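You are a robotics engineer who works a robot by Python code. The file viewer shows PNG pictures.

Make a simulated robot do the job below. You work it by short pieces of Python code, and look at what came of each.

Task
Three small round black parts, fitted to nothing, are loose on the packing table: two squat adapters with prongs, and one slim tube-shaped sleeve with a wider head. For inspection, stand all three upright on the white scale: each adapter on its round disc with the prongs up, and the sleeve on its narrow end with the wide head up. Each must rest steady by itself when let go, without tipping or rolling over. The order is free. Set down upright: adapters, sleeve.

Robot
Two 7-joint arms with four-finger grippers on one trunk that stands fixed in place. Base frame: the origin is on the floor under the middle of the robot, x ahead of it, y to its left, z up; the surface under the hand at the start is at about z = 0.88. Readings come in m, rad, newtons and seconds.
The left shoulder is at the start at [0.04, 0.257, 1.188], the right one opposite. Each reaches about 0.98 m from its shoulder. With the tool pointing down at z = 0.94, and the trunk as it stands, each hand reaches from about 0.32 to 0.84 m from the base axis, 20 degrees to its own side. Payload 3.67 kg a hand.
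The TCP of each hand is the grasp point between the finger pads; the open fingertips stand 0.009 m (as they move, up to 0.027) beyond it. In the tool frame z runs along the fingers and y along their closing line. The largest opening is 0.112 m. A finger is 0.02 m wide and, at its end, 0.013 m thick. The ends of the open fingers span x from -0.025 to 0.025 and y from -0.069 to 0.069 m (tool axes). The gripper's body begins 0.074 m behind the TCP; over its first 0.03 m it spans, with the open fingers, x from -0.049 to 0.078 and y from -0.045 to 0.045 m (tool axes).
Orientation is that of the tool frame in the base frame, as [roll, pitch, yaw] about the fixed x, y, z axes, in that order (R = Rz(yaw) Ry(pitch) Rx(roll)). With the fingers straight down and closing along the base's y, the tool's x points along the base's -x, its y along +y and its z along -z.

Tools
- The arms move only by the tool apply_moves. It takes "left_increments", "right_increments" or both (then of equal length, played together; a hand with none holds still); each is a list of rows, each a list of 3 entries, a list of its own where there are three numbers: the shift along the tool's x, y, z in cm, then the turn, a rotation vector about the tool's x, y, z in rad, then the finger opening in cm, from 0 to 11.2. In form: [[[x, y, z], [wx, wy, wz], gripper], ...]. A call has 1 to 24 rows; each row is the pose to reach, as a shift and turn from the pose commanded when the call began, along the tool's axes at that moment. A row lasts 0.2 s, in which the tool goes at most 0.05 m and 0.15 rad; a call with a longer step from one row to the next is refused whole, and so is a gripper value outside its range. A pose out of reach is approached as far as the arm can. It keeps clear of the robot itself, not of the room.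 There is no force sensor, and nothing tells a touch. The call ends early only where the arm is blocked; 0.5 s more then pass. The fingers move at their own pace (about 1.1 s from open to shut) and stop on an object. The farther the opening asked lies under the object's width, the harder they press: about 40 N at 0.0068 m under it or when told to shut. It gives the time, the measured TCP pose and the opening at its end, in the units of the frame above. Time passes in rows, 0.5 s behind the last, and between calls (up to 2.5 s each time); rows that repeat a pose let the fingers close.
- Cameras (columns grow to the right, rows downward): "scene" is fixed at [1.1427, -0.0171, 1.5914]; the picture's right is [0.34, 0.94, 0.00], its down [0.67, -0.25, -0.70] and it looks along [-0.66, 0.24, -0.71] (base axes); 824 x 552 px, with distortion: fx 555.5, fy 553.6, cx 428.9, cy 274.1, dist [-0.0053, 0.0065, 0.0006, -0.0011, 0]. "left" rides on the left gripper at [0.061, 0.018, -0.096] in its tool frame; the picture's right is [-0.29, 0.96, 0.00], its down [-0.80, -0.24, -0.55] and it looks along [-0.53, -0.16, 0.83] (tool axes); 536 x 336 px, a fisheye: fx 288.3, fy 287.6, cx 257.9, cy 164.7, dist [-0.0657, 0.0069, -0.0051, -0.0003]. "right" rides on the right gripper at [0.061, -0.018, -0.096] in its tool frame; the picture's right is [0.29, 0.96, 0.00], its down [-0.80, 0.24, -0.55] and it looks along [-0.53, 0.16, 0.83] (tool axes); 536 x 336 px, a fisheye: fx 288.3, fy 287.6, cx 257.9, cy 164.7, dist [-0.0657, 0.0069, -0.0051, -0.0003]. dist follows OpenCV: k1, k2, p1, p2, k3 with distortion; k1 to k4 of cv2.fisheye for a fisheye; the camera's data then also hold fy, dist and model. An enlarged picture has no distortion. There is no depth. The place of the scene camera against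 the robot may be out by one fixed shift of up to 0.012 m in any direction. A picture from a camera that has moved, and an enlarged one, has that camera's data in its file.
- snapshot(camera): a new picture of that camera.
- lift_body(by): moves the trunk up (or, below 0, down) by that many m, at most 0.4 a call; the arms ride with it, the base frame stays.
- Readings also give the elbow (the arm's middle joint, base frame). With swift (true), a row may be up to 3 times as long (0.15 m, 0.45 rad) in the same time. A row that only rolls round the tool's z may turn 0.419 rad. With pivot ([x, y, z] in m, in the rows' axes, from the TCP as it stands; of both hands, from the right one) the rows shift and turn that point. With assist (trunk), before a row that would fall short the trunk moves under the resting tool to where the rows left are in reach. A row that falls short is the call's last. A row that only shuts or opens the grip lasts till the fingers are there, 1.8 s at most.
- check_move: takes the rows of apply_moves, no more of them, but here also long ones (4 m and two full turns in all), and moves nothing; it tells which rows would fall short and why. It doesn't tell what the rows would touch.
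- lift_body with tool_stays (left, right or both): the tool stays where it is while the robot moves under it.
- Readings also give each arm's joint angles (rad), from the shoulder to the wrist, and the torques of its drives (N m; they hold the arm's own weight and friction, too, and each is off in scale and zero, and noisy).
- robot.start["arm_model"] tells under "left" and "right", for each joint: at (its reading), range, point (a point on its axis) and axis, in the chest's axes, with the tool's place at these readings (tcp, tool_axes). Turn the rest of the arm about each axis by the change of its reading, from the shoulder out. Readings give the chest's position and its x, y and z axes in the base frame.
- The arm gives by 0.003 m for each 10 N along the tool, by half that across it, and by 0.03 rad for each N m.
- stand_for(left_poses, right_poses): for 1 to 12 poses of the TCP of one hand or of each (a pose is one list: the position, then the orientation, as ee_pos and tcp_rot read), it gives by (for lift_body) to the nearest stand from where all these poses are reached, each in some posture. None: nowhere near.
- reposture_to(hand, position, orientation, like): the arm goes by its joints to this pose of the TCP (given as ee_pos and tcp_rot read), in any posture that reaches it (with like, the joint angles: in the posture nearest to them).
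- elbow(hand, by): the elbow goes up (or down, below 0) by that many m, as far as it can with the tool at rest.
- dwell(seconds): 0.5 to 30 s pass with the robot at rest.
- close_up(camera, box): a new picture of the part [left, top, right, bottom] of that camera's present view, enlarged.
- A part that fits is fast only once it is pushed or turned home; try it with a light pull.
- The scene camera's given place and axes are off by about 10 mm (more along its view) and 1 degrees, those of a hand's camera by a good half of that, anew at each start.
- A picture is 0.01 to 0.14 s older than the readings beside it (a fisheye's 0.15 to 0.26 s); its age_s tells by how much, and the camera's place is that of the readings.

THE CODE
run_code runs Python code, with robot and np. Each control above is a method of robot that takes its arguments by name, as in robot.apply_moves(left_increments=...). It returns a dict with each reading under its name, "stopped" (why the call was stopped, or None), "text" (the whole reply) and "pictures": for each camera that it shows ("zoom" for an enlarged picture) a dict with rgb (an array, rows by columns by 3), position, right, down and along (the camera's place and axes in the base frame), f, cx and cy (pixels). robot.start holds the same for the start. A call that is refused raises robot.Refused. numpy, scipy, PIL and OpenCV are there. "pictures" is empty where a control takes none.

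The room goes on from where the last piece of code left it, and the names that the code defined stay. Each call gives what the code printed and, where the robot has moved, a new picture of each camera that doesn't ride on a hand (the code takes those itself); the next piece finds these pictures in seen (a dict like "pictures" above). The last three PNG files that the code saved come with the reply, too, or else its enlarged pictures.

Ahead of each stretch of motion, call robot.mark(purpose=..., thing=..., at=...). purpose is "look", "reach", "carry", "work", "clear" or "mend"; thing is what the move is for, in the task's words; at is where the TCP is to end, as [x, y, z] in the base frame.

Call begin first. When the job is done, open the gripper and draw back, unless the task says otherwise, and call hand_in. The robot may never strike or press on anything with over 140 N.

Request:
begin()

```text
The code runs in /workdir/runs/start0.
t: 0.0
left_ee_pos: [0.4573, 0.5349, 1.1218]
left_tcp_rot: [3.142, -0.002, 3.141]
left_finger_gap: 0.1118
left_joint angles: [0.84, 1.468, -0.412, 1.796, 1.597, -2.004, 0.291]
left_joint torques: [14.47, 13.52, 12.72, 0.32, -0.24, -0.17, 0.08]
left_elbow: [0.0975, 0.6041, 1.1764]
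right_ee_pos: [0.5072, 0.0084, 1.0838]
right_tcp_rot: [-3.14, -0.002, 3.141]
right_finger_gap: 0.1121
right_joint angles: [1.529, 0.372, -1.241, 1.703, -1.573, 1.887, -1.817]
right_joint torques: [23.7, -1.08, 12.17, 0.67, -0.02, -0.02, -0.23]
right_elbow: [0.3798, -0.3584, 1.1843]
trunk travel left (down, up): [-0.309, 0.205]
chest position: [0.0048, 0.0022, 1.1867]
chest axes: [[1.0, 0.0002, -0.0042], [-0.0002, 1.0, -0.0021], [0.0042, 0.0021, 1.0]]
at 0 s; pictures: scene
```

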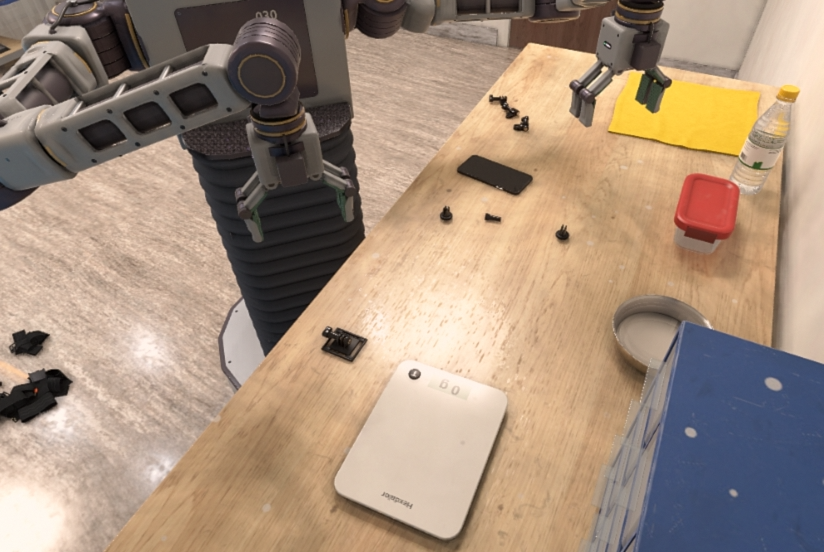

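```python
from PIL import Image
print(robot.start.keys())
def save(p,name):
    Image.fromarray(np.asarray(p['rgb']).astype(np.uint8)).save(name)
r=robot.close_up(camera='scene',box=[425,180,585,270]); save(r['pictures']['zoom'],'a.png')
print({k:v for k,v in r['pictures']['zoom'].items() if k!='rgb'}, r['pictures']['zoom']['rgb'].shape)
r=robot.snapshot(camera='right'); save(r['pictures']['right'],'b.png')
print({k:v for k,v in r['pictures']['right'].items() if k!='rgb'})
r=robot.snapshot(camera='left'); save(r['pictures']['left'],'c.png')
print({k:v for k,v in robot.start['pictures']['scene'].items() if k!='rgb'})
print(robot.start['arm_model'])
```

```text
dict_keys(['stopped', 'text', 't', 'left_ee_pos', 'left_tcp_rot', 'left_finger_gap', 'left_joint angles', 'left_joint torques', 'left_elbow', 'right_ee_pos', 'right_tcp_rot', 'right_finger_gap', 'right_joint angles', 'right_joint torques', 'right_elbow', 'trunk travel left (down, up)', 'chest position', 'chest axes', 'pictures', 'arm_model'])
{'position': array([ 1.1427, -0.0171,  1.5914]), 'right': array([0.3446, 0.9387, 0.    ]), 'down': array([ 0.6688, -0.2455, -0.7017]), 'along': array([-0.6587,  0.2418, -0.7125]), 'f': 2855.8, 'cx': 20.0, 'cy': 528.2, 'age_s': 0.022} (549, 824, 3)
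{'position': array([ 0.4471, -0.0108,  1.1788]), 'right': array([-0.2876,  0.9578, -0.0014]), 'down': array([0.7983, 0.2406, 0.5521]), 'along': array([ 0.5291,  0.1576, -0.8338]), 'f': 288.3, 'cx': 257.9, 'cy': 164.7, 'fy': 287.6, 'dist': array([-0.0657,  0.0069, -0.0051, -0.0003]), 'model': 'fisheye', 'age_s': 0.228}
{'position': array([ 1.1427, -0.0171,  1.5914]), 'right': array([0.3446, 0.9387, 0.    ]), 'down': array([ 0.6688, -0.2455, -0.7017]), 'along': array([-0.6587,  0.2418, -0.7125]), 'f': 555.5, 'cx': 428.9, 'cy': 274.1, 'fy': 553.6, 'dist': array([-0.0053,  0.0065,  0.0006, -0.0011,  0.    ]), 'model': 'radial', 'age_s': 0.022}
{'left': {'at': [0.83968, 1.468, -0.41103, 1.79559, 1.59733, -2.00381, 0.29217], 'range': [[-1.15192, 2.96706], [-0.40143, 2.56563], [-2.56563, 2.56563], [0.03491, 2.51327], [-2.86234, 2.86234], [-2.00713, 2.00713], [-3.00197, 3.00197]], 'point': [[0.035, 0.1786, 0.0014], [0.035, 0.2541, 0.0016], [0.0431, 0.359, -0.0054], [0.0913, 0.6024, -0.008], [0.211, 0.5999, 0.0472], [0.4463, 0.5285, 0.1627], [0.4467, 0.5287, 0.1077]], 'axis': [[0.0, -1.0, -0.0021], [0.6646, -0.0015, 0.7472], [-0.0766, -0.9949, 0.0661], [0.4158, -0.0921, -0.9048], [-0.8663, 0.2626, -0.4248], [-0.2877, -0.9577, -0.0053], [-0.0071, -0.0034, 1.0]], 'slides': [False, False, False, False, False, False, False], 'tcp': [0.4479, 0.5293, -0.0588], 'tool_axes': [[-1.0, -0.0002, -0.0071], [-0.0003, 1.0, 0.0034], [0.0071, 0.0034, -1.0]]}, 'right': {'at': [1.52821, 0.37158, -1.2411, 1.70309, -1.57219, 1.88583, -1.81724], 'range': [[-1.15192, 2.96706], [-0.40143, 2.56563], [-2.56563, 2.56563], [0.03491, 2.51327], [-2.86234, 2.86234], [-2.00713, 2.00713], [-3.00197, 3.00197]], 'point': [[0.035, -0.1835, 0.0007], [0.035, -0.259, 0.0005], [0.1332, -0.2973, -0.0033], [0.3738, -0.3581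, -0.0022], [0.4345, -0.2482, 0.0381], [0.4969, 0.002, 0.1235], [0.4973, 0.0022, 0.0685]], 'axis': [[0.0, -1.0, -0.0021], [-0.0384, 0.0021, -0.9993], [0.9311, -0.363, -0.0366], [-0.0811, -0.3036, 0.9493], [0.2297, 0.9211, 0.3142], [-0.9697, 0.244, -0.0063], [0.0073, 0.0029, -1.0]], 'slides': [False, False, False, False, False, False, False], 'tcp': [0.4985, 0.0027, -0.098], 'tool_axes': [[-1.0, 0.0001, -0.0073], [0.0001, 1.0, 0.0029], [0.0073, 0.0029, -1.0]]}}
at 0 s; pictures: a.png, b.png, c.png
```

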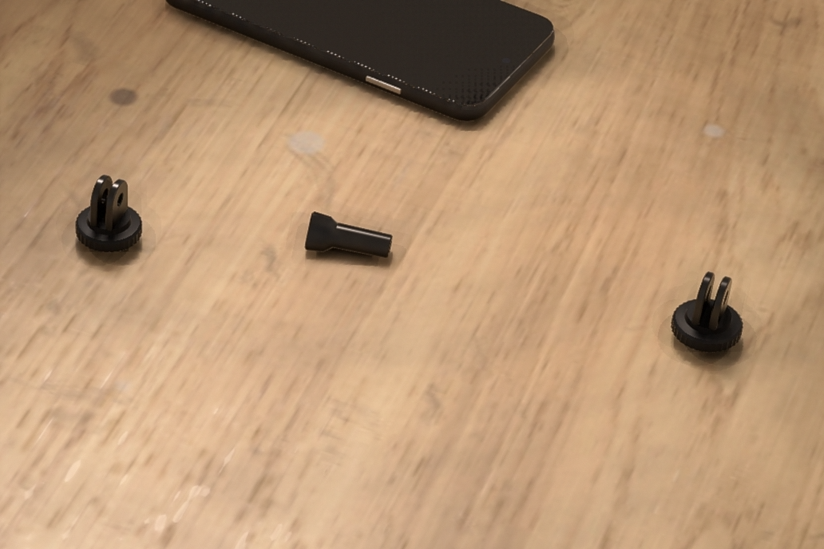

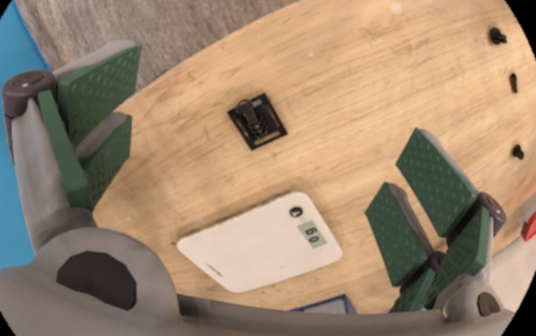

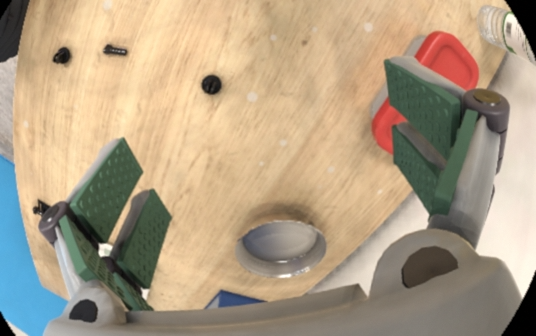

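```python
Z={}
def zoom(cam,box,name):
    r=robot.close_up(camera=cam,box=box); p=r['pictures']['zoom']; save(p,name); Z[name]=p
    return p
zoom('scene',[430,195,510,235],'a.png')
zoom('scene',[535,215,595,255],'b.png')
zoom('scene',[300,310,540,550],'c.png')
```

```text
at 0 s; pictures: a.png, b.png, c.png
```

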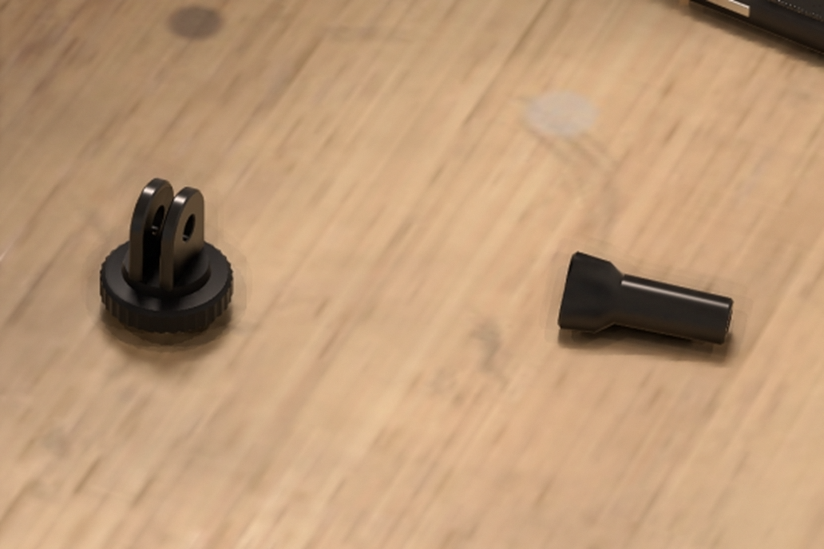

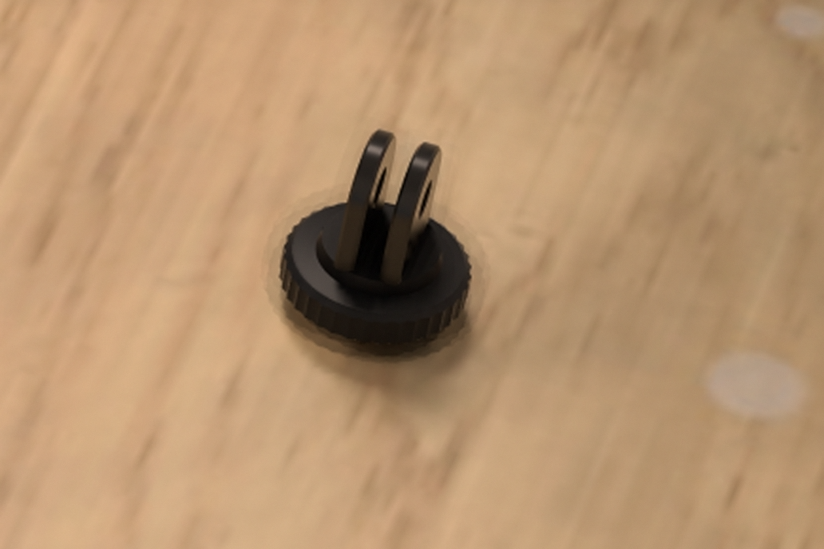

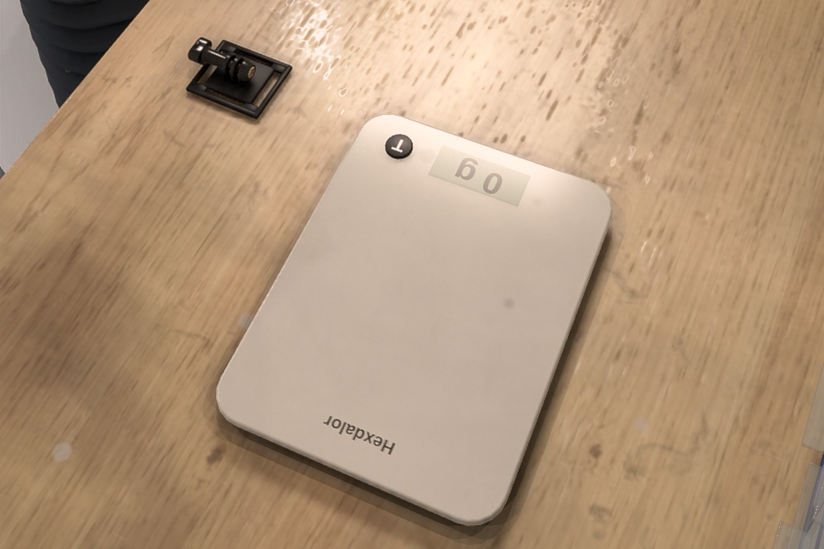

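```python
zoom('left',[40,25,140,85],'d.png')
zoom('left',[180,60,245,110],'e.png')
zoom('right',[470,15,536,175],'f.png')
for n in 'def':
    print({k:v for k,v in Z[n+'.png'].items() if k!='rgb'}, Z[n+'.png']['rgb'].shape)
```

```text
{'position': array([0.3962, 0.5546, 1.2176]), 'right': array([ 0.289 ,  0.9573, -0.0017]), 'down': array([ 0.7979, -0.2399,  0.553 ]), 'along': array([ 0.529 , -0.1611, -0.8332]), 'f': 733.0, 'cx': 868.9, 'cy': 660.1, 'age_s': 0.191} (536, 536, 3)
{'position': array([0.3962, 0.5546, 1.2176]), 'right': array([ 0.289 ,  0.9573, -0.0017]), 'down': array([ 0.7979, -0.2399,  0.553 ]), 'along': array([ 0.529 , -0.1611, -0.8332]), 'f': 1999.5, 'cx': 608.2, 'cy': 858.4, 'age_s': 0.191} (536, 536, 3)
{'position': array([ 0.4471, -0.0108,  1.1788]), 'right': array([-0.2876,  0.9578, -0.0014]), 'down': array([0.7983, 0.2406, 0.5521]), 'along': array([ 0.5291,  0.1576, -0.8338]), 'f': 242.8, 'cx': 15.1, 'cy': 520.5, 'age_s': 0.228} (536, 536, 3)
at 0 s; pictures: d.png, e.png, f.png
```

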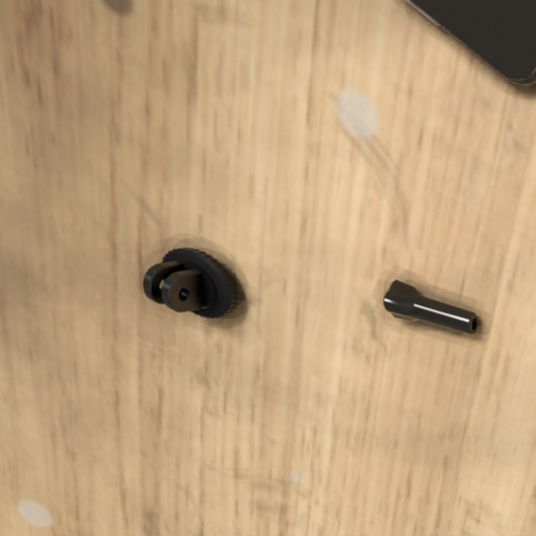

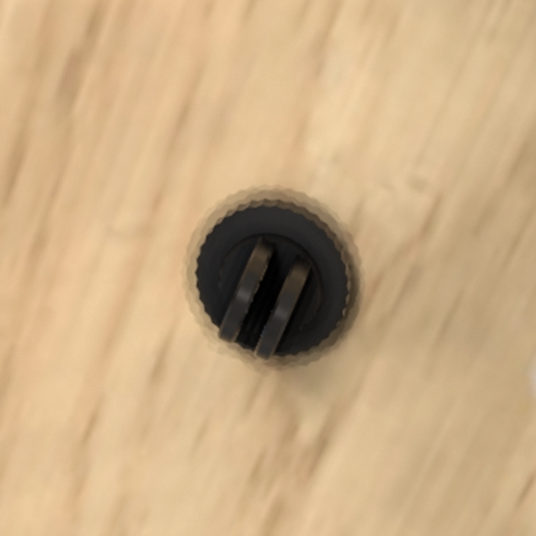

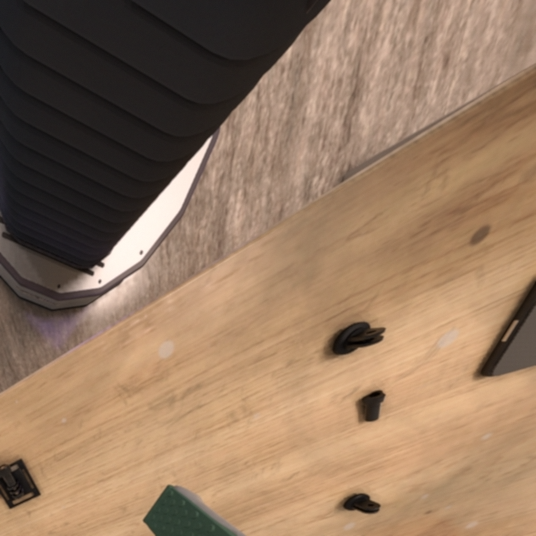

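```python
import cv2
from scipy.spatial.transform import Rotation as Rot
np.set_printoptions(precision=4,suppress=True)
def ray(p,u,v):
    f=p['f']; fy=p.get('fy',f)
    if p.get('model')=='fisheye':
        K=np.array([[f,0,p['cx']],[0,fy,p['cy']],[0,0,1.]])
        x,y=cv2.fisheye.undistortPoints(np.array([[[u,v]]],float),K,np.array(p['dist'],float))[0,0]
    elif p.get('model')=='radial':
        K=np.array([[f,0,p['cx']],[0,fy,p['cy']],[0,0,1.]])
        x,y=cv2.undistortPoints(np.array([[[u,v]]],float),K,np.array(p['dist'],float))[0,0]
    else:
        x=(u-p['cx'])/f; y=(v-p['cy'])/fy
    d=x*np.array(p['right'])+y*np.array(p['down'])+np.array(p['along'])
    return np.array(p['position'],float), d/np.linalg.norm(d)
def onz(p,u,v,z):
    o,d=ray(p,u,v); return o+d*(z-o[2])/d[2]
def tri(obs):
    A=np.zeros((3,3));b=np.zeros(3);rs=[ray(*o) for o in obs]
    for o,d in rs:
        M=np.eye(3)-np.outer(d,d);A+=M;b+=M@o
    X=np.linalg.solve(A,b)
    return X,[round(float(np.linalg.norm(np.cross(X-o,d))),4) for o,d in rs]
def proj(p,X):
    d=np.array(X)-p['position']; c=np.array([d@p['right'],d@p['down'],d@p['along']])
    f=p['f']; fy=p.get('fy',f)
    if p.get('model')=='fisheye':
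        r=np.hypot(c[0],c[1]); th=np.arctan2(r,c[2]); k=p['dist']
        td=th*(1+k[0]*th**2+k[1]*th**4+k[2]*th**6+k[3]*th**8)
        return np.array([p['cx']+f*td*c[0]/r,p['cy']+fy*td*c[1]/r])
    return np.array([p['cx']+f*c[0]/c[2],p['cy']+fy*c[1]/c[2]])
a,b,c,d,e,f=[Z[n+'.png'] for n in 'abcdef']
print('white',tri([(a,561,113),(d,355,112),(f,447,339)]))
print('white LR',tri([(d,355,112),(f,447,339)]))
print('white SL',tri([(a,561,113),(d,355,112)]))
print('white SR',tri([(a,561,113),(f,447,339)]))
print('dark',tri([(a,196,22),(d,118,2),(f,481,235)]))
print('A top',tri([(a,174,186),(d,163,291),(f,383,335)]))
print('B top',tri([(b,405,142),(e,255,322),(f,379,507)]))
print('sleeve narrow end',tri([(a,730,320),(d,475,323),(f,371,417)]))
print('sleeve wide end',tri([(a,566,291),(d,390,297),(f,374,394)]))
for z in (0.87,0.88):
  print(z)
  for n,uv in dict(A=(167,295),s1=(566,291),s2=(730,320)).items(): print(n,onz(a,*uv,z+0.005))
  print('B',onz(b,376,285,z+0.005))
  for uv in [(375,105),(618,188),(495,535),(208,412),(399,146)]: print('scale',onz(c,*uv,z+0.015))
```

```text
white (array([0.3215, 0.3905, 0.8877]), [0.0147, 0.0087, 0.0124])
white LR (array([0.3185, 0.3799, 0.8875]), [0.006, 0.006])
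white SL (array([0.3331, 0.394 , 0.8995]), [0.0076, 0.0076])
white SR (array([0.2989, 0.4185, 0.861 ]), [0.0009, 0.0009])
dark (array([0.2711, 0.3321, 0.8892]), [0.0146, 0.0084, 0.0145])
A top (array([0.3488, 0.2987, 0.914 ]), [0.0122, 0.0086, 0.0135])
B top (array([0.4748, 0.4834, 0.9133]), [0.0152, 0.0112, 0.012])
sleeve narrow end (array([0.3942, 0.3936, 0.8897]), [0.0141, 0.0094, 0.0126])
sleeve wide end (array([0.3768, 0.3676, 0.8922]), [0.0136, 0.0088, 0.0117])
0.87
A [0.3401 0.3147 0.875 ]
s1 [0.3659 0.3886 0.875 ]
s2 [0.385 0.415 0.875]
B [0.4712 0.506  0.875 ]
scale [0.6447 0.1244 0.885 ]
scale [0.7614 0.2512 0.885 ]
scale [0.9313 0.0961 0.885 ]
scale [ 0.8142 -0.0313  0.885 ]
scale [0.6819 0.1288 0.885 ]
0.88
A [0.3513 0.3101 0.885 ]
s1 [0.3767 0.383  0.885 ]
s2 [0.3956 0.409  0.885 ]
B [0.4806 0.4987 0.885 ]
scale [0.6517 0.1224 0.895 ]
scale [0.7668 0.2474 0.895 ]
scale [0.9343 0.0945 0.895 ]
scale [ 0.8188 -0.0311  0.895 ]
scale [0.6884 0.1268 0.895 ]
at 0 s; pictures: none, as the robot has not moved
```

```python
zoom('scene',[215,95,385,255],'g1.png')
zoom('scene',[550,0,700,135],'g2.png')
zoom('scene',[480,80,545,140],'g3.png')
```

```text
at 0 s; pictures: g1.png, g2.png, g3.png
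```

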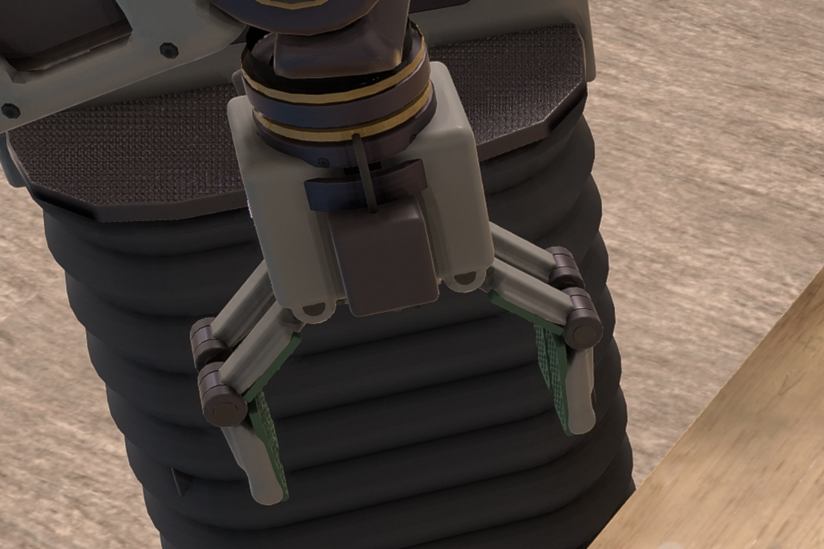

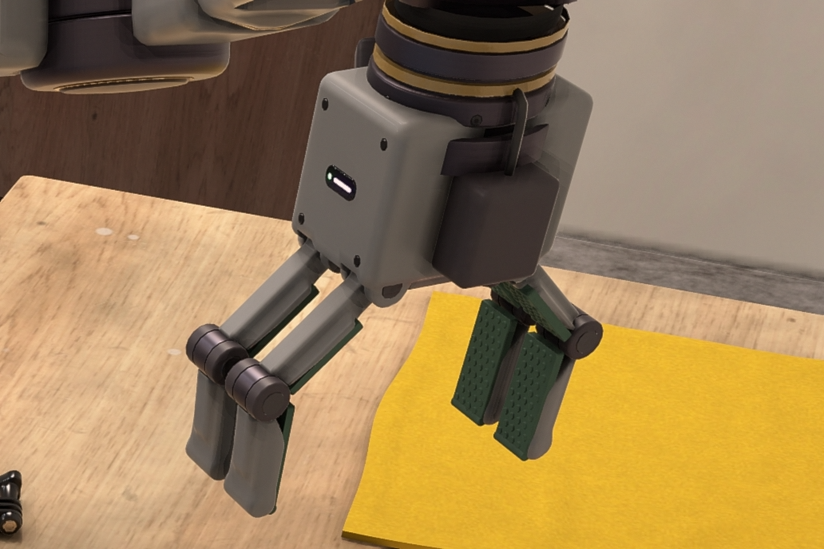

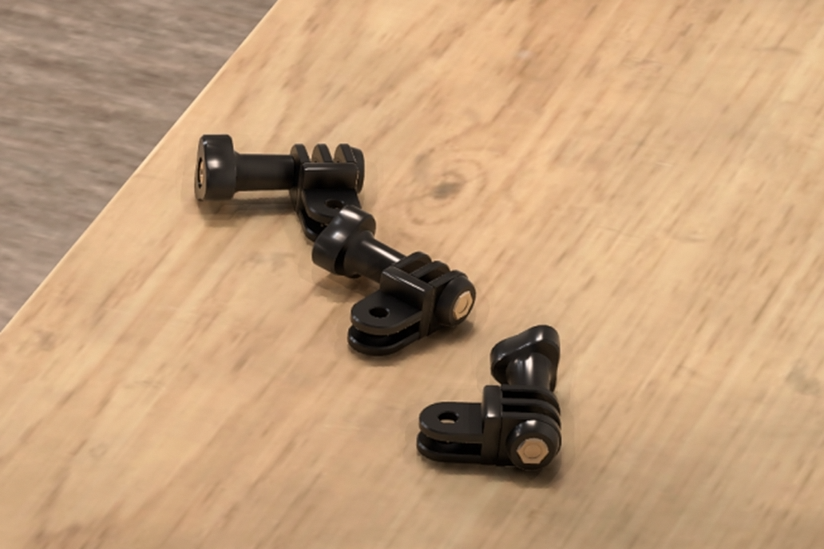

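```python
zoom('left',[50,125,200,295],'lf1.png')
zoom('left',[365,45,515,215],'lf2.png')
S0={c:robot.snapshot(camera=c)['pictures'][c] for c in ('left','right','scene')}
im=np.vstack([cv2.resize(S0[c]['rgb'],None,fx=2,fy=2,interpolation=cv2.INTER_CUBIC) for c in ('left','right')])
Image.fromarray(im).save('both.png')
```

```text
at 0 s; pictures: lf1.png, lf2.png, both.png
```

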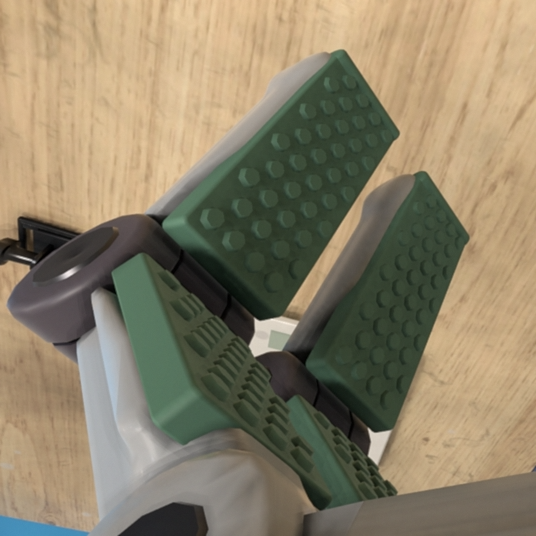

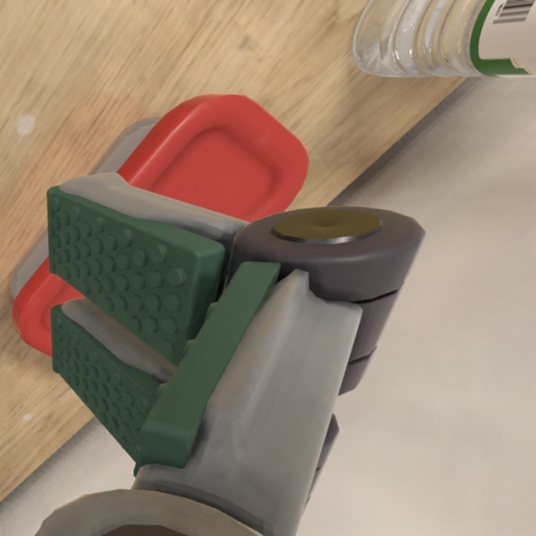

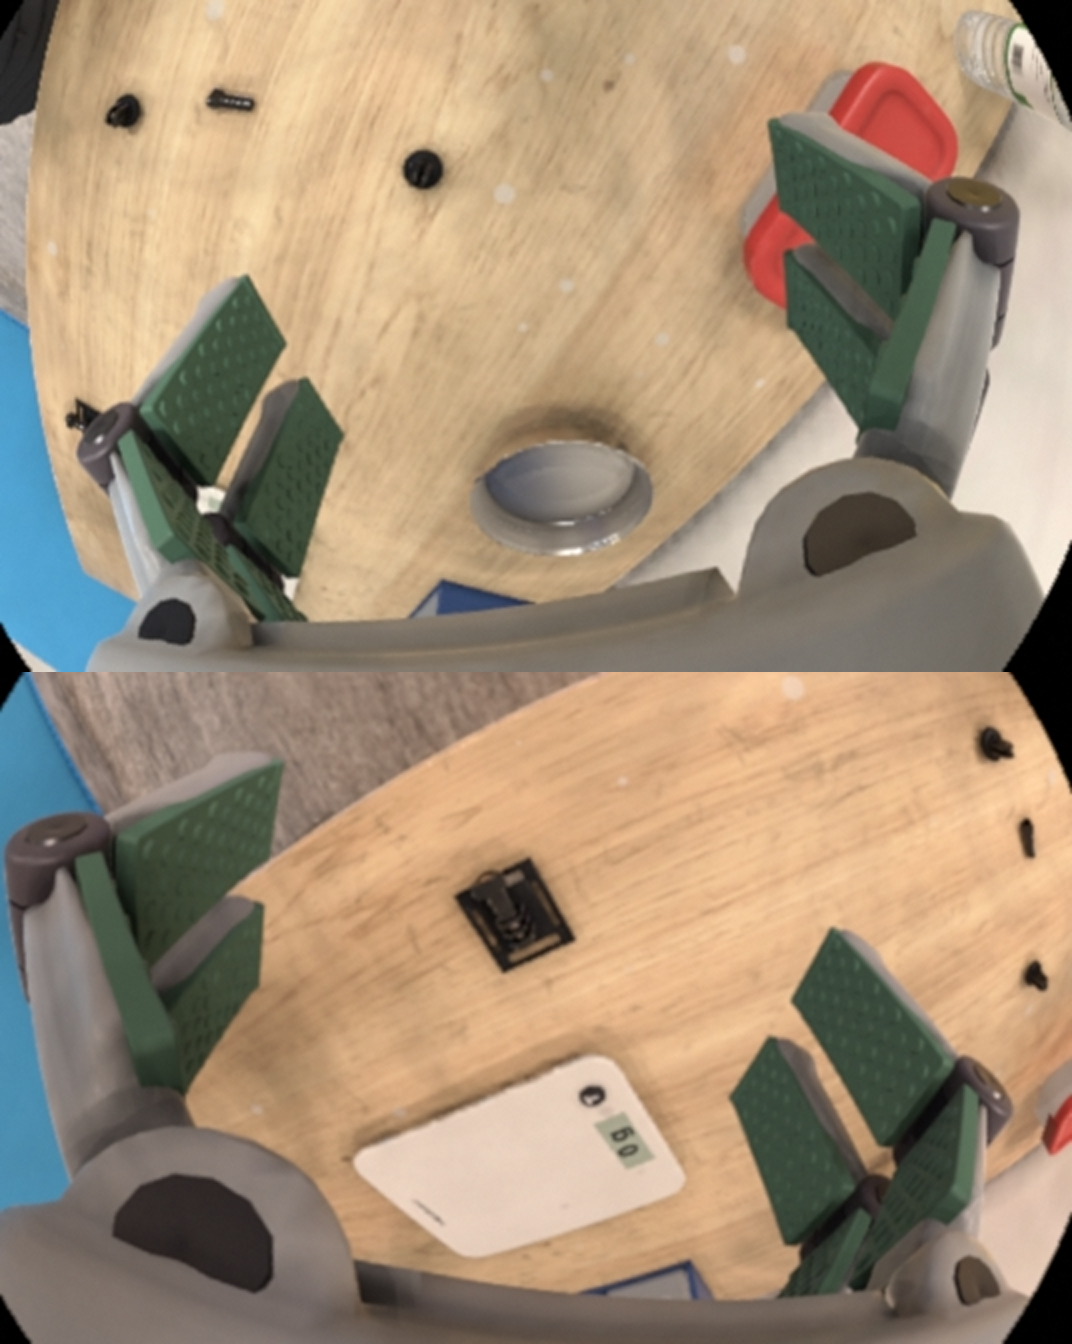

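```python
zoom('right',[355,115,505,285],'rf1.png')
zoom('right',[20,30,170,200],'rf2.png')
st=robot.start
def RT(st,h): return Rot.from_euler('xyz',st[h+'_tcp_rot']).as_matrix(), np.array(st[h+'_ee_pos'])
for h,names in (('left',('lf1.png','lf2.png')),('right',('rf2.png','rf1.png'))):
    R,t=RT(st,h)
    for n,sy in zip(names,(-1,1)):
        print(n,[proj(Z[n],t+R@np.array([x,sy*0.056,0.009])).round(0) for x in (0.025,0.005,-0.005,-0.025)], Z[n]['f'])
    p=S0[h]
    print(h,R.T@(p['position']-t),R.T@p['right'],R.T@p['down'],R.T@p['along'])
print(st['left_ee_pos'],st['left_tcp_rot'])
```

```text
lf1.png [array([338.,  57.]), array([393., 139.]), array([417., 175.]), array([460., 240.])] 626.2
lf2.png [array([ 24., 208.]), array([ 28., 286.]), array([ 29., 320.]), array([ 32., 379.])] 436.7
left [ 0.0613  0.0196 -0.0957] [-0.2884  0.9575  0.0007] [-0.7969 -0.2397 -0.5545] [-0.5308 -0.1604  0.8322]
rf2.png [array([469., 231.]), array([464., 321.]), array([463., 360.]), array([459., 427.])] 493.9
rf1.png [array([ 84., 112.]), array([ 41., 176.]), array([ 22., 204.]), array([-11., 254.])] 480.2
right [ 0.0603 -0.0194 -0.0948] [0.2882 0.9576 0.0005] [-0.7971  0.2402 -0.5541] [-0.5307  0.1592  0.8325]
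[0.4573, 0.5349, 1.1218] [3.142, -0.002, 3.141]
at 0 s; pictures: rf1.png, rf2.png
```

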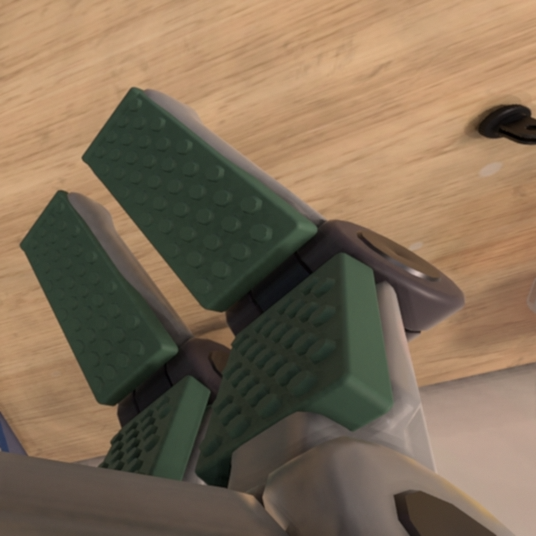

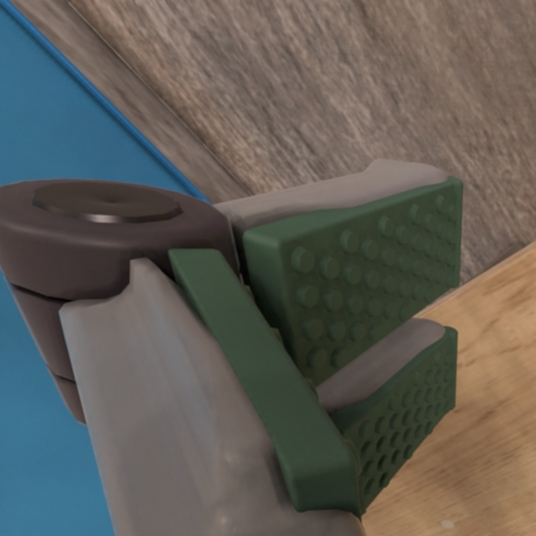

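```python
from scipy.optimize import least_squares
def Rc(p):
    M=np.array([p['right'],p['down'],p['along']],float).T
    U,_,Vt=np.linalg.svd(M); return U@Vt
CAL={c:np.zeros(6) for c in ('left','right','scene')}
def cor(p,e=None):
    e=CAL[p['cam']] if e is None else e
    R=Rc(p); q=dict(p); R2=R@Rot.from_rotvec(e[3:]).as_matrix()
    q['position']=np.array(p['position'])+R@e[:3]; q['right'],q['down'],q['along']=R2.T
    return q
for n,cn in dict(a='scene',b='scene',c='scene',d='left',e='left',f='right',g1='scene',g2='scene',g3='scene',lf1='left',lf2='left',rf1='right',rf2='right').items(): Z[n+'.png']['cam']=cn
for cn in S0: S0[cn]['cam']=cn
def zoom(cam,box,name=None):
    r=robot.close_up(camera=cam,box=[float(x) for x in box]); p=r['pictures']['zoom']; p['cam']=cam
    if name: save(p,name); Z[name]=p
    return p
def projN(p,X):
    d=np.atleast_2d(X)-p['position']; c=np.stack([d@p['right'],d@p['down'],d@p['along']],1)
    f=p['f']; fy=p.get('fy',f)
    if p.get('model')=='fisheye':
        r=np.hypot(c[:,0],c[:,1])+1e-12; th=np.arctan2(r,c[:,2]); k=p['dist']
        td=th*(1+k[0]*th**2+k[1]*th**4+k[2]*th**6+k[3]*th**8)
        return np.stack([p['cx']+f*td*c[:,0]/r,p['cy']+fy*td*c[:,1]/r],1)
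    z=np.where(c[:,2]>1e-4,c[:,2],1e-4)
    return np.stack([p['cx']+f*c[:,0]/z,p['cy']+fy*c[:,1]/z],1)
FC={'lf1.png':(-1,[(342,50),(400,135),(426,172),(470,238)]),'lf2.png':(1,[(48,189),(50,270),(52,307),(53,370)]),
    'rf1.png':(1,[(130,88),(82,157),(57,190),(20,245)]),'rf2.png':(-1,[(462,181),(459,283),(458,332),(455,405)])}
TP=[[(a,561,113),(d,355,112),(f,447,339)],[(a,196,22),(d,118,2),(f,481,235)],
    [(S0['left'],504/2-.25,193/2-.25),(b,755,385)],[(S0['left'],52/2-.25,248/2-.25),(f,167,350),(S0['right'],793/2-.25,(687-672)/2-.25)]]
OP=[[(a,174,186),(d,163,291),(f,383,335)],[(b,405,142),(e,255,322),(f,379,507)],[(c,399,146),(S0['right'],593/2-.25,(1096-672)/2-.25)]]
g1,g2=Z['g1.png'],Z['g2.png']
# scene: pad tip corners
SG=[(g1,'right',(-0.025,-0.056),(287,499)),(g1,'right',(-0.025,0.056),(567,436)),(g2,'left',(-0.025,0.056),(527,461)),(g2,'left',(-0.005,0.056),(494,437)),(g2,'left',(0.005,0.056),(481,426)),(g2,'left',(0.025,0.056),(451,404))]
def ang(p,X,uv):
    o,dv=ray(p,*uv); v=X-o; v/=np.linalg.norm(v); w=np.cross(dv,v)
    return w
def res(x):
    E={'left':x[0:6],'right':x[6:12],'scene':x[12:18]}; z0=x[18]; dy,dz=x[19],x[20]; r=[]
    for k,s,w in (('left',.005,.01),('right',.005,.01),('scene',.012,.017)): r+=list(E[k][:3]/s)+list(E[k][3:]/w)
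    r+=[(z0-.88)/.01,dy/.001,dz/.001]
    for n,(sy,uvs) in FC.items():
        p=Z[n];R,t=RT(st,p['cam']);q=cor(p,E[p['cam']])
        for xx,uv in zip((0.025,0.005,-0.005,-0.025),uvs): r+=list(ang(q,t+R@np.array([xx,sy*(0.056+dy),0.009+dz]),uv)/0.004)
    for p,h,(xx,yy),uv in SG:
        R,t=RT(st,h); r+=list(ang(cor(p,E['scene']),t+R@np.array([xx,yy,0.009+dz]),uv)/0.002)
    i=21
    for o in TP:
        X=np.array([x[i],x[i+1],z0]);i+=2
        for p,u,v in o: r+=list(ang(cor(p,E[p['cam']]),X,(u,v))/0.002)
    for o in OP:
        X=x[i:i+3];i+=3
        for p,u,v in o: r+=list(ang(cor(p,E[p['cam']]),X,(u,v))/0.003)
    return np.array(r)
x0=np.r_[np.zeros(18),.88,0,0,np.concatenate([tri(o)[0][:2] for o in TP]),np.concatenate([tri(o)[0] for o in OP])]
s=least_squares(res,x0,x_scale=0.01); x=s.x
print(s.cost,x[:18].reshape(3,6),x[18:21],x[21:]); print(s.fun.round(1))
CAL={'left':x[0:6].copy(),'right':x[6:12].copy(),'scene':x[12:18].copy()}; Z0=x[18]
print(np.sqrt(np.diag(np.linalg.inv(s.jac.T@s.jac)))[:21])
```

```text
16.85640242811074 [[-0.0034  0.0023  0.0034  0.0015 -0.0014  0.0121]
 [-0.0034  0.0043  0.01   -0.0075 -0.0077 -0.0011]
 [-0.0043  0.004   0.0177 -0.0031 -0.0168 -0.0025]] [ 0.8804  0.0006 -0.0004] [0.3252 0.3777 0.2743 0.3204 0.5124 0.5081 0.4091 0.1266 0.3532 0.2858
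 0.9072 0.4798 0.4678 0.908  0.6901 0.1077 0.9001]
[-0.7  0.5  0.7  0.2 -0.1  1.2 -0.7  0.9  2.  -0.8 -0.8 -0.1 -0.4  0.3
  1.5 -0.2 -1.  -0.1  0.   0.6 -0.4  0.3  0.1  0.1  0.1  0.2 -0.1 -0.2
  0.3 -0.3 -0.1  0.2 -0.2 -0.  -0.1 -0.   0.2 -0.9 -0.3 -0.2 -0.2 -0.2
  0.2  0.2  0.2  0.1  0.7  0.6 -0.3 -0.5 -0.5  0.2  0.5  0.5 -0.5  0.4
 -0.1  0.1 -0.1  0.1  0.  -1.2  0.4 -0.2  0.8 -0.4  0.1 -0.4  0.2  0.3
 -0.1 -0.3 -0.1 -0.   0.1 -0.2  0.   0.4  0.  -0.1 -0.2 -0.   0.   0.1
  0.2  0.  -0.2  0.1  0.2 -0.   0.1 -0.8  0.4  0.2  0.8  0.9 -0.  -0.1
 -0.   0.1  0.4 -0.3 -0.5 -0.5 -0.3  0.  -0.1  0.  -0.   0.2  0.2 -0.1
 -0.5  0.6 -1.2  0.7  0.5  1.3 -0.2 -0.3 -0.  -0.1 -0.1 -0.2  0.7 -0.5
 -0.1 -0.6 -0.6 -0.2 -0.1  0.1  0.   0.9 -0.2  0.5 -0.8 -1.4 -0.2 -0.1
  0.1  0.1 -0.   0.1]
[0.0007 0.0009 0.0011 0.0052 0.0043 0.0028 0.0006 0.0009 0.0011 0.0065
 0.0038 0.0026 0.0062 0.0056 0.0039 0.0067 0.0065 0.0031 0.002  0.0004
 0.001 ]
at 0 s; pictures: none, as the robot has not moved
```

```python
def ortho(p,xr,yr,z,res_=0.0005):
    # rows: x decreasing downward? use rows = x increasing, cols = y increasing (as seen from above, robot at top)
    xs=np.arange(xr[0],xr[1],res_); ys=np.arange(yr[0],yr[1],res_)
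    X,Y=np.meshgrid(xs,ys,indexing='ij'); P=np.stack([X.ravel(),Y.ravel(),np.full(X.size,z)],1)
    uv=projN(p,P).astype(np.float32).reshape(len(xs),len(ys),2)
    im=cv2.remap(np.ascontiguousarray(p['rgb']),uv[...,0],uv[...,1],cv2.INTER_LINEAR,borderValue=0)
    return im
im=ortho(cor(S0['scene']),(0.0,1.1),(-0.3,1.0),Z0,0.001).copy()
for xx in np.arange(0,1.1,.1):
    cv2.line(im,(0,int(round(xx*1000))),(1300,int(round(xx*1000))),(0,0,255),1); cv2.putText(im,'%.1f'%xx,(2,int(xx*1000)+14),0,.5,(255,255,0),1)
for yy in np.arange(-.3,1.0,.1):
    cv2.line(im,(int(round((yy+.3)*1000)),0),(int(round((yy+.3)*1000)),1100),(0,0,255),1); cv2.putText(im,'%.1f'%yy,(int((yy+.3)*1000)+2,30),0,.5,(255,255,0),1)
Image.fromarray(im).save('o.png')
print('sl narrow',tri([(cor(a),730,320),(cor(d),475,323),(cor(f),371,417)]))
print('sl wide',tri([(cor(a),566,291),(cor(d),390,297),(cor(f),374,394)]))
p1=zoom('left',[100,35,132,67],'h1.png'); p2=zoom('scene',[478,207,508,229],'h2.png'); p3=zoom('right',[498,68,530,100],'h3.png')
```

```text
sl narrow (array([0.3986, 0.3796, 0.8833]), [0.0007, 0.0006, 0.0008])
sl wide (array([0.3812, 0.3539, 0.8857]), [0.0006, 0.0008, 0.0006])
at 0 s; pictures: h1.png, h2.png, h3.png
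```

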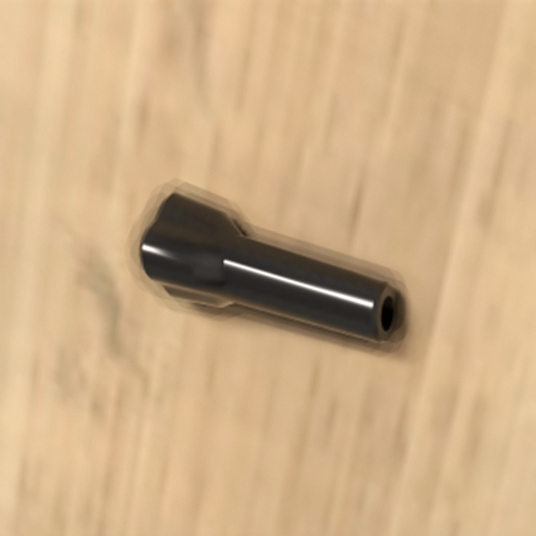

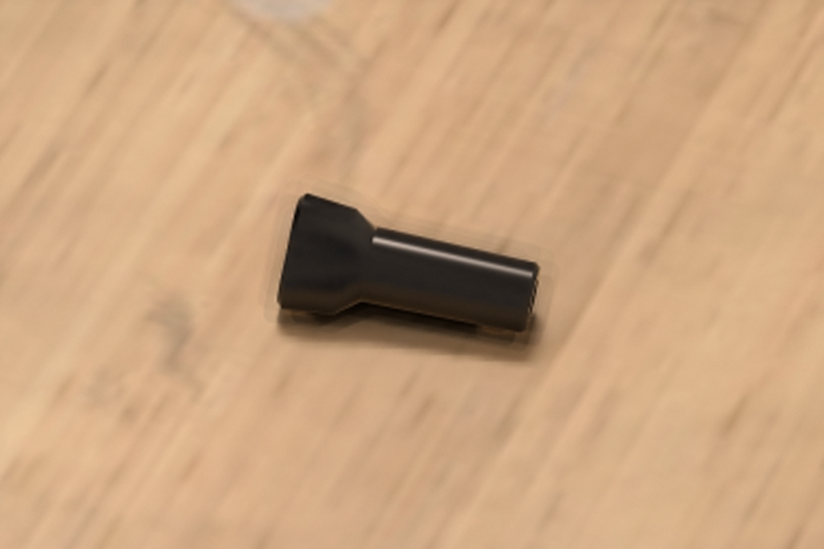

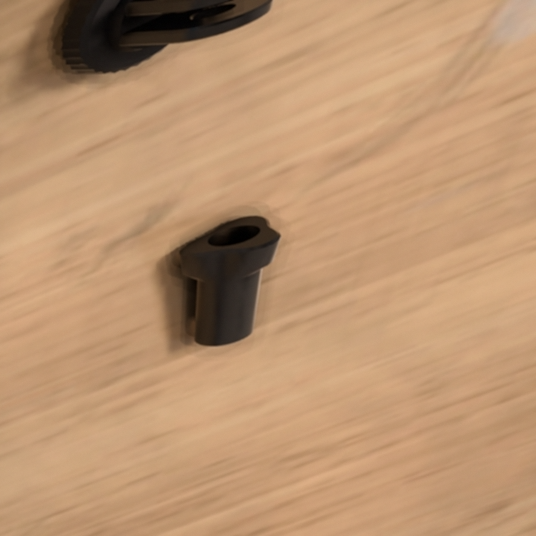

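View /workdir/runs/start0/o.png

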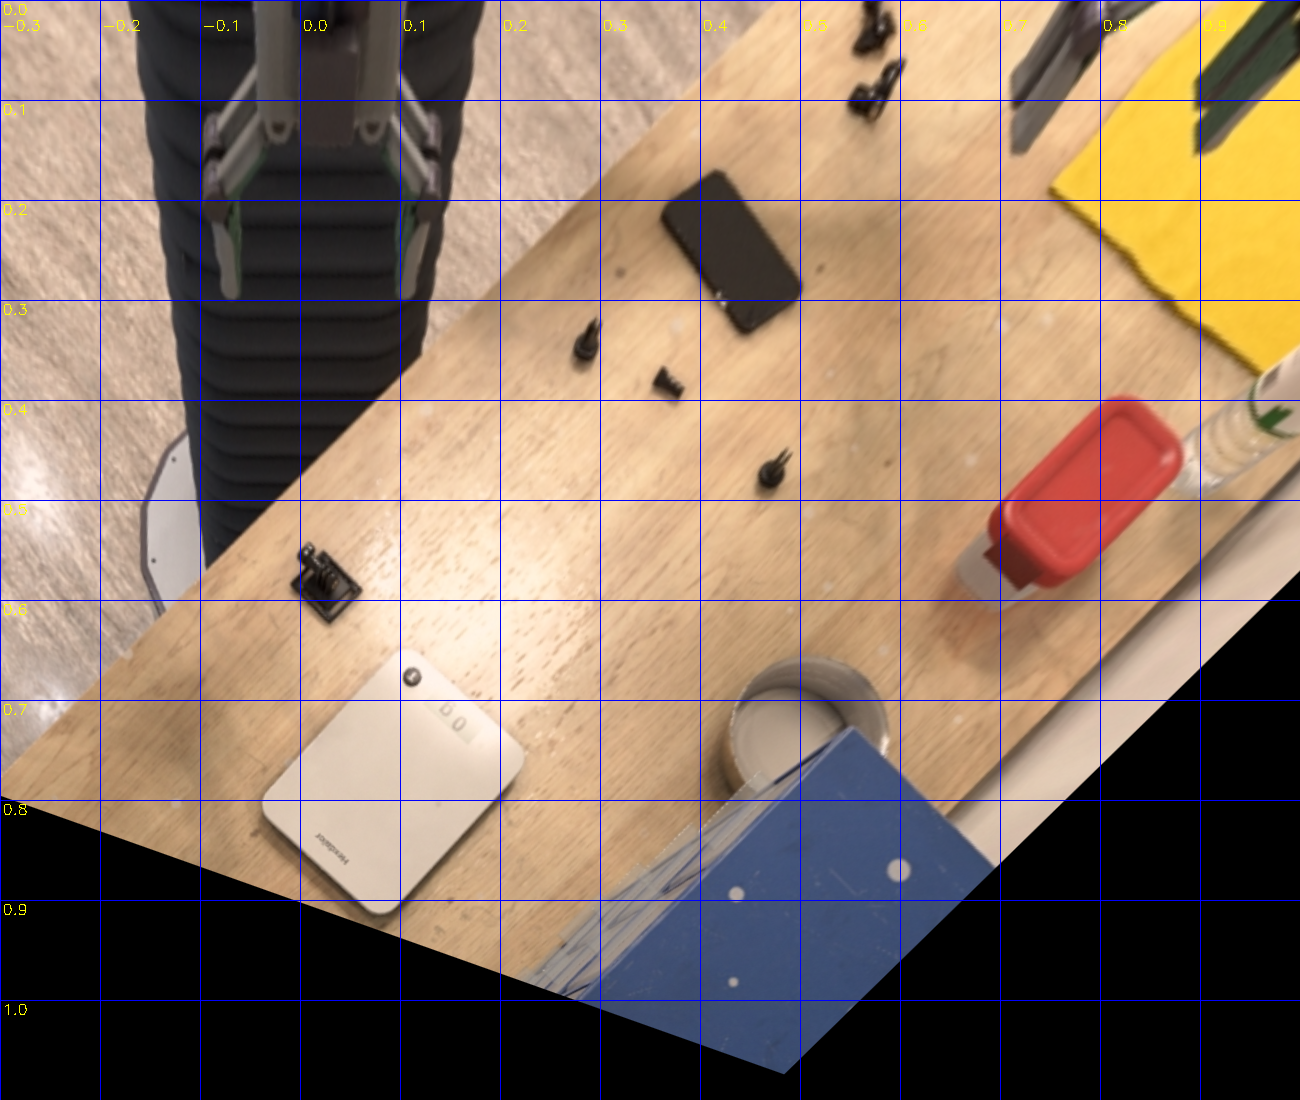

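```python
ca,cb,cc,cd,ce,cf=[cor(p) for p in (a,b,c,d,e,f)]
for nm,p,u1,u2 in (('A',ca,(158,181),(190,189)),('B',cb,(383,133),(429,145))):
    P1,P2=onz(p,*u1,0.908),onz(p,*u2,0.908); dd=P2-P1; print(nm,(P1+P2)/2,np.linalg.norm(dd),np.degrees(np.arctan2(dd[1],dd[0])))
def adapter_lines(x,y,z,az,R=0.013,H=0.029):
    u=np.array([np.cos(az),np.sin(az),0]); n=np.array([-np.sin(az),np.cos(az),0]); k=np.array([0,0,1.]); o=np.array([x,y,z]); L=[]
    t=np.linspace(0,2*np.pi,60)[:,None]
    for h in (0.0,0.007): L.append(o+R*(np.cos(t)*u+np.sin(t)*n)+h*k)
    t=np.linspace(0,np.pi,20)[:,None]
    for w in (-0.0047,-0.0016,0.0016,0.0047):
        arc=o+w*n+(H-0.0075)*k+0.0075*(np.cos(t)*u+np.sin(t)*k)
        L.append(np.vstack([o+w*n+0.0075*u+0.009*k,arc,o+w*n-0.0075*u+0.009*k]))
    return L
def draw(p,L,col=(0,255,0),gain=1.0,im=None):
    if im is None: im=(255*(np.asarray(p['rgb'])/255.)**(1/gain)).astype(np.uint8).copy()
    for l in L: cv2.polylines(im,[np.round(projN(p,l)*16).astype(np.int32)],False,col,1,cv2.LINE_AA,4)
    return im
def tile(ims,name,cols=2):
    h=max(i.shape[0] for i in ims); w=max(i.shape[1] for i in ims); rows=(len(ims)+cols-1)//cols
    T=np.zeros((h*rows,w*cols,3),np.uint8)
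    for k,i in enumerate(ims): T[(k//cols)*h:(k//cols)*h+i.shape[0],(k%cols)*w:(k%cols)*w+i.shape[1]]=i
    Image.fromarray(T).save(name)
LA=adapter_lines(0.353,0.286,0.8804,np.radians(0)); LB=adapter_lines(0.480,0.468,0.8804,np.radians(-25))
tile([draw(ca,LA,gain=1.8),draw(cd,LA,gain=1.8),draw(cb,LB,gain=1.8),draw(ce,LB,gain=1.8)],'t.png')
for uv in [(375,105),(618,188),(495,535),(208,412),(399,146),(480,176)]: print('scale',onz(cc,*uv,0.899))
```

```text
A [0.3531 0.2855 0.908 ] 0.006376628581516488 48.12240642134269
B [0.4789 0.4691 0.908 ] 0.006270521334633896 46.742783760023606
scale [0.6536 0.1039 0.899 ]
scale [0.7643 0.2263 0.899 ]
scale [0.9281 0.0806 0.899 ]
scale [ 0.8171 -0.043   0.899 ]
scale [0.6892 0.1086 0.899 ]
scale [0.7274 0.1491 0.899 ]
at 0 s; pictures: t.png
```

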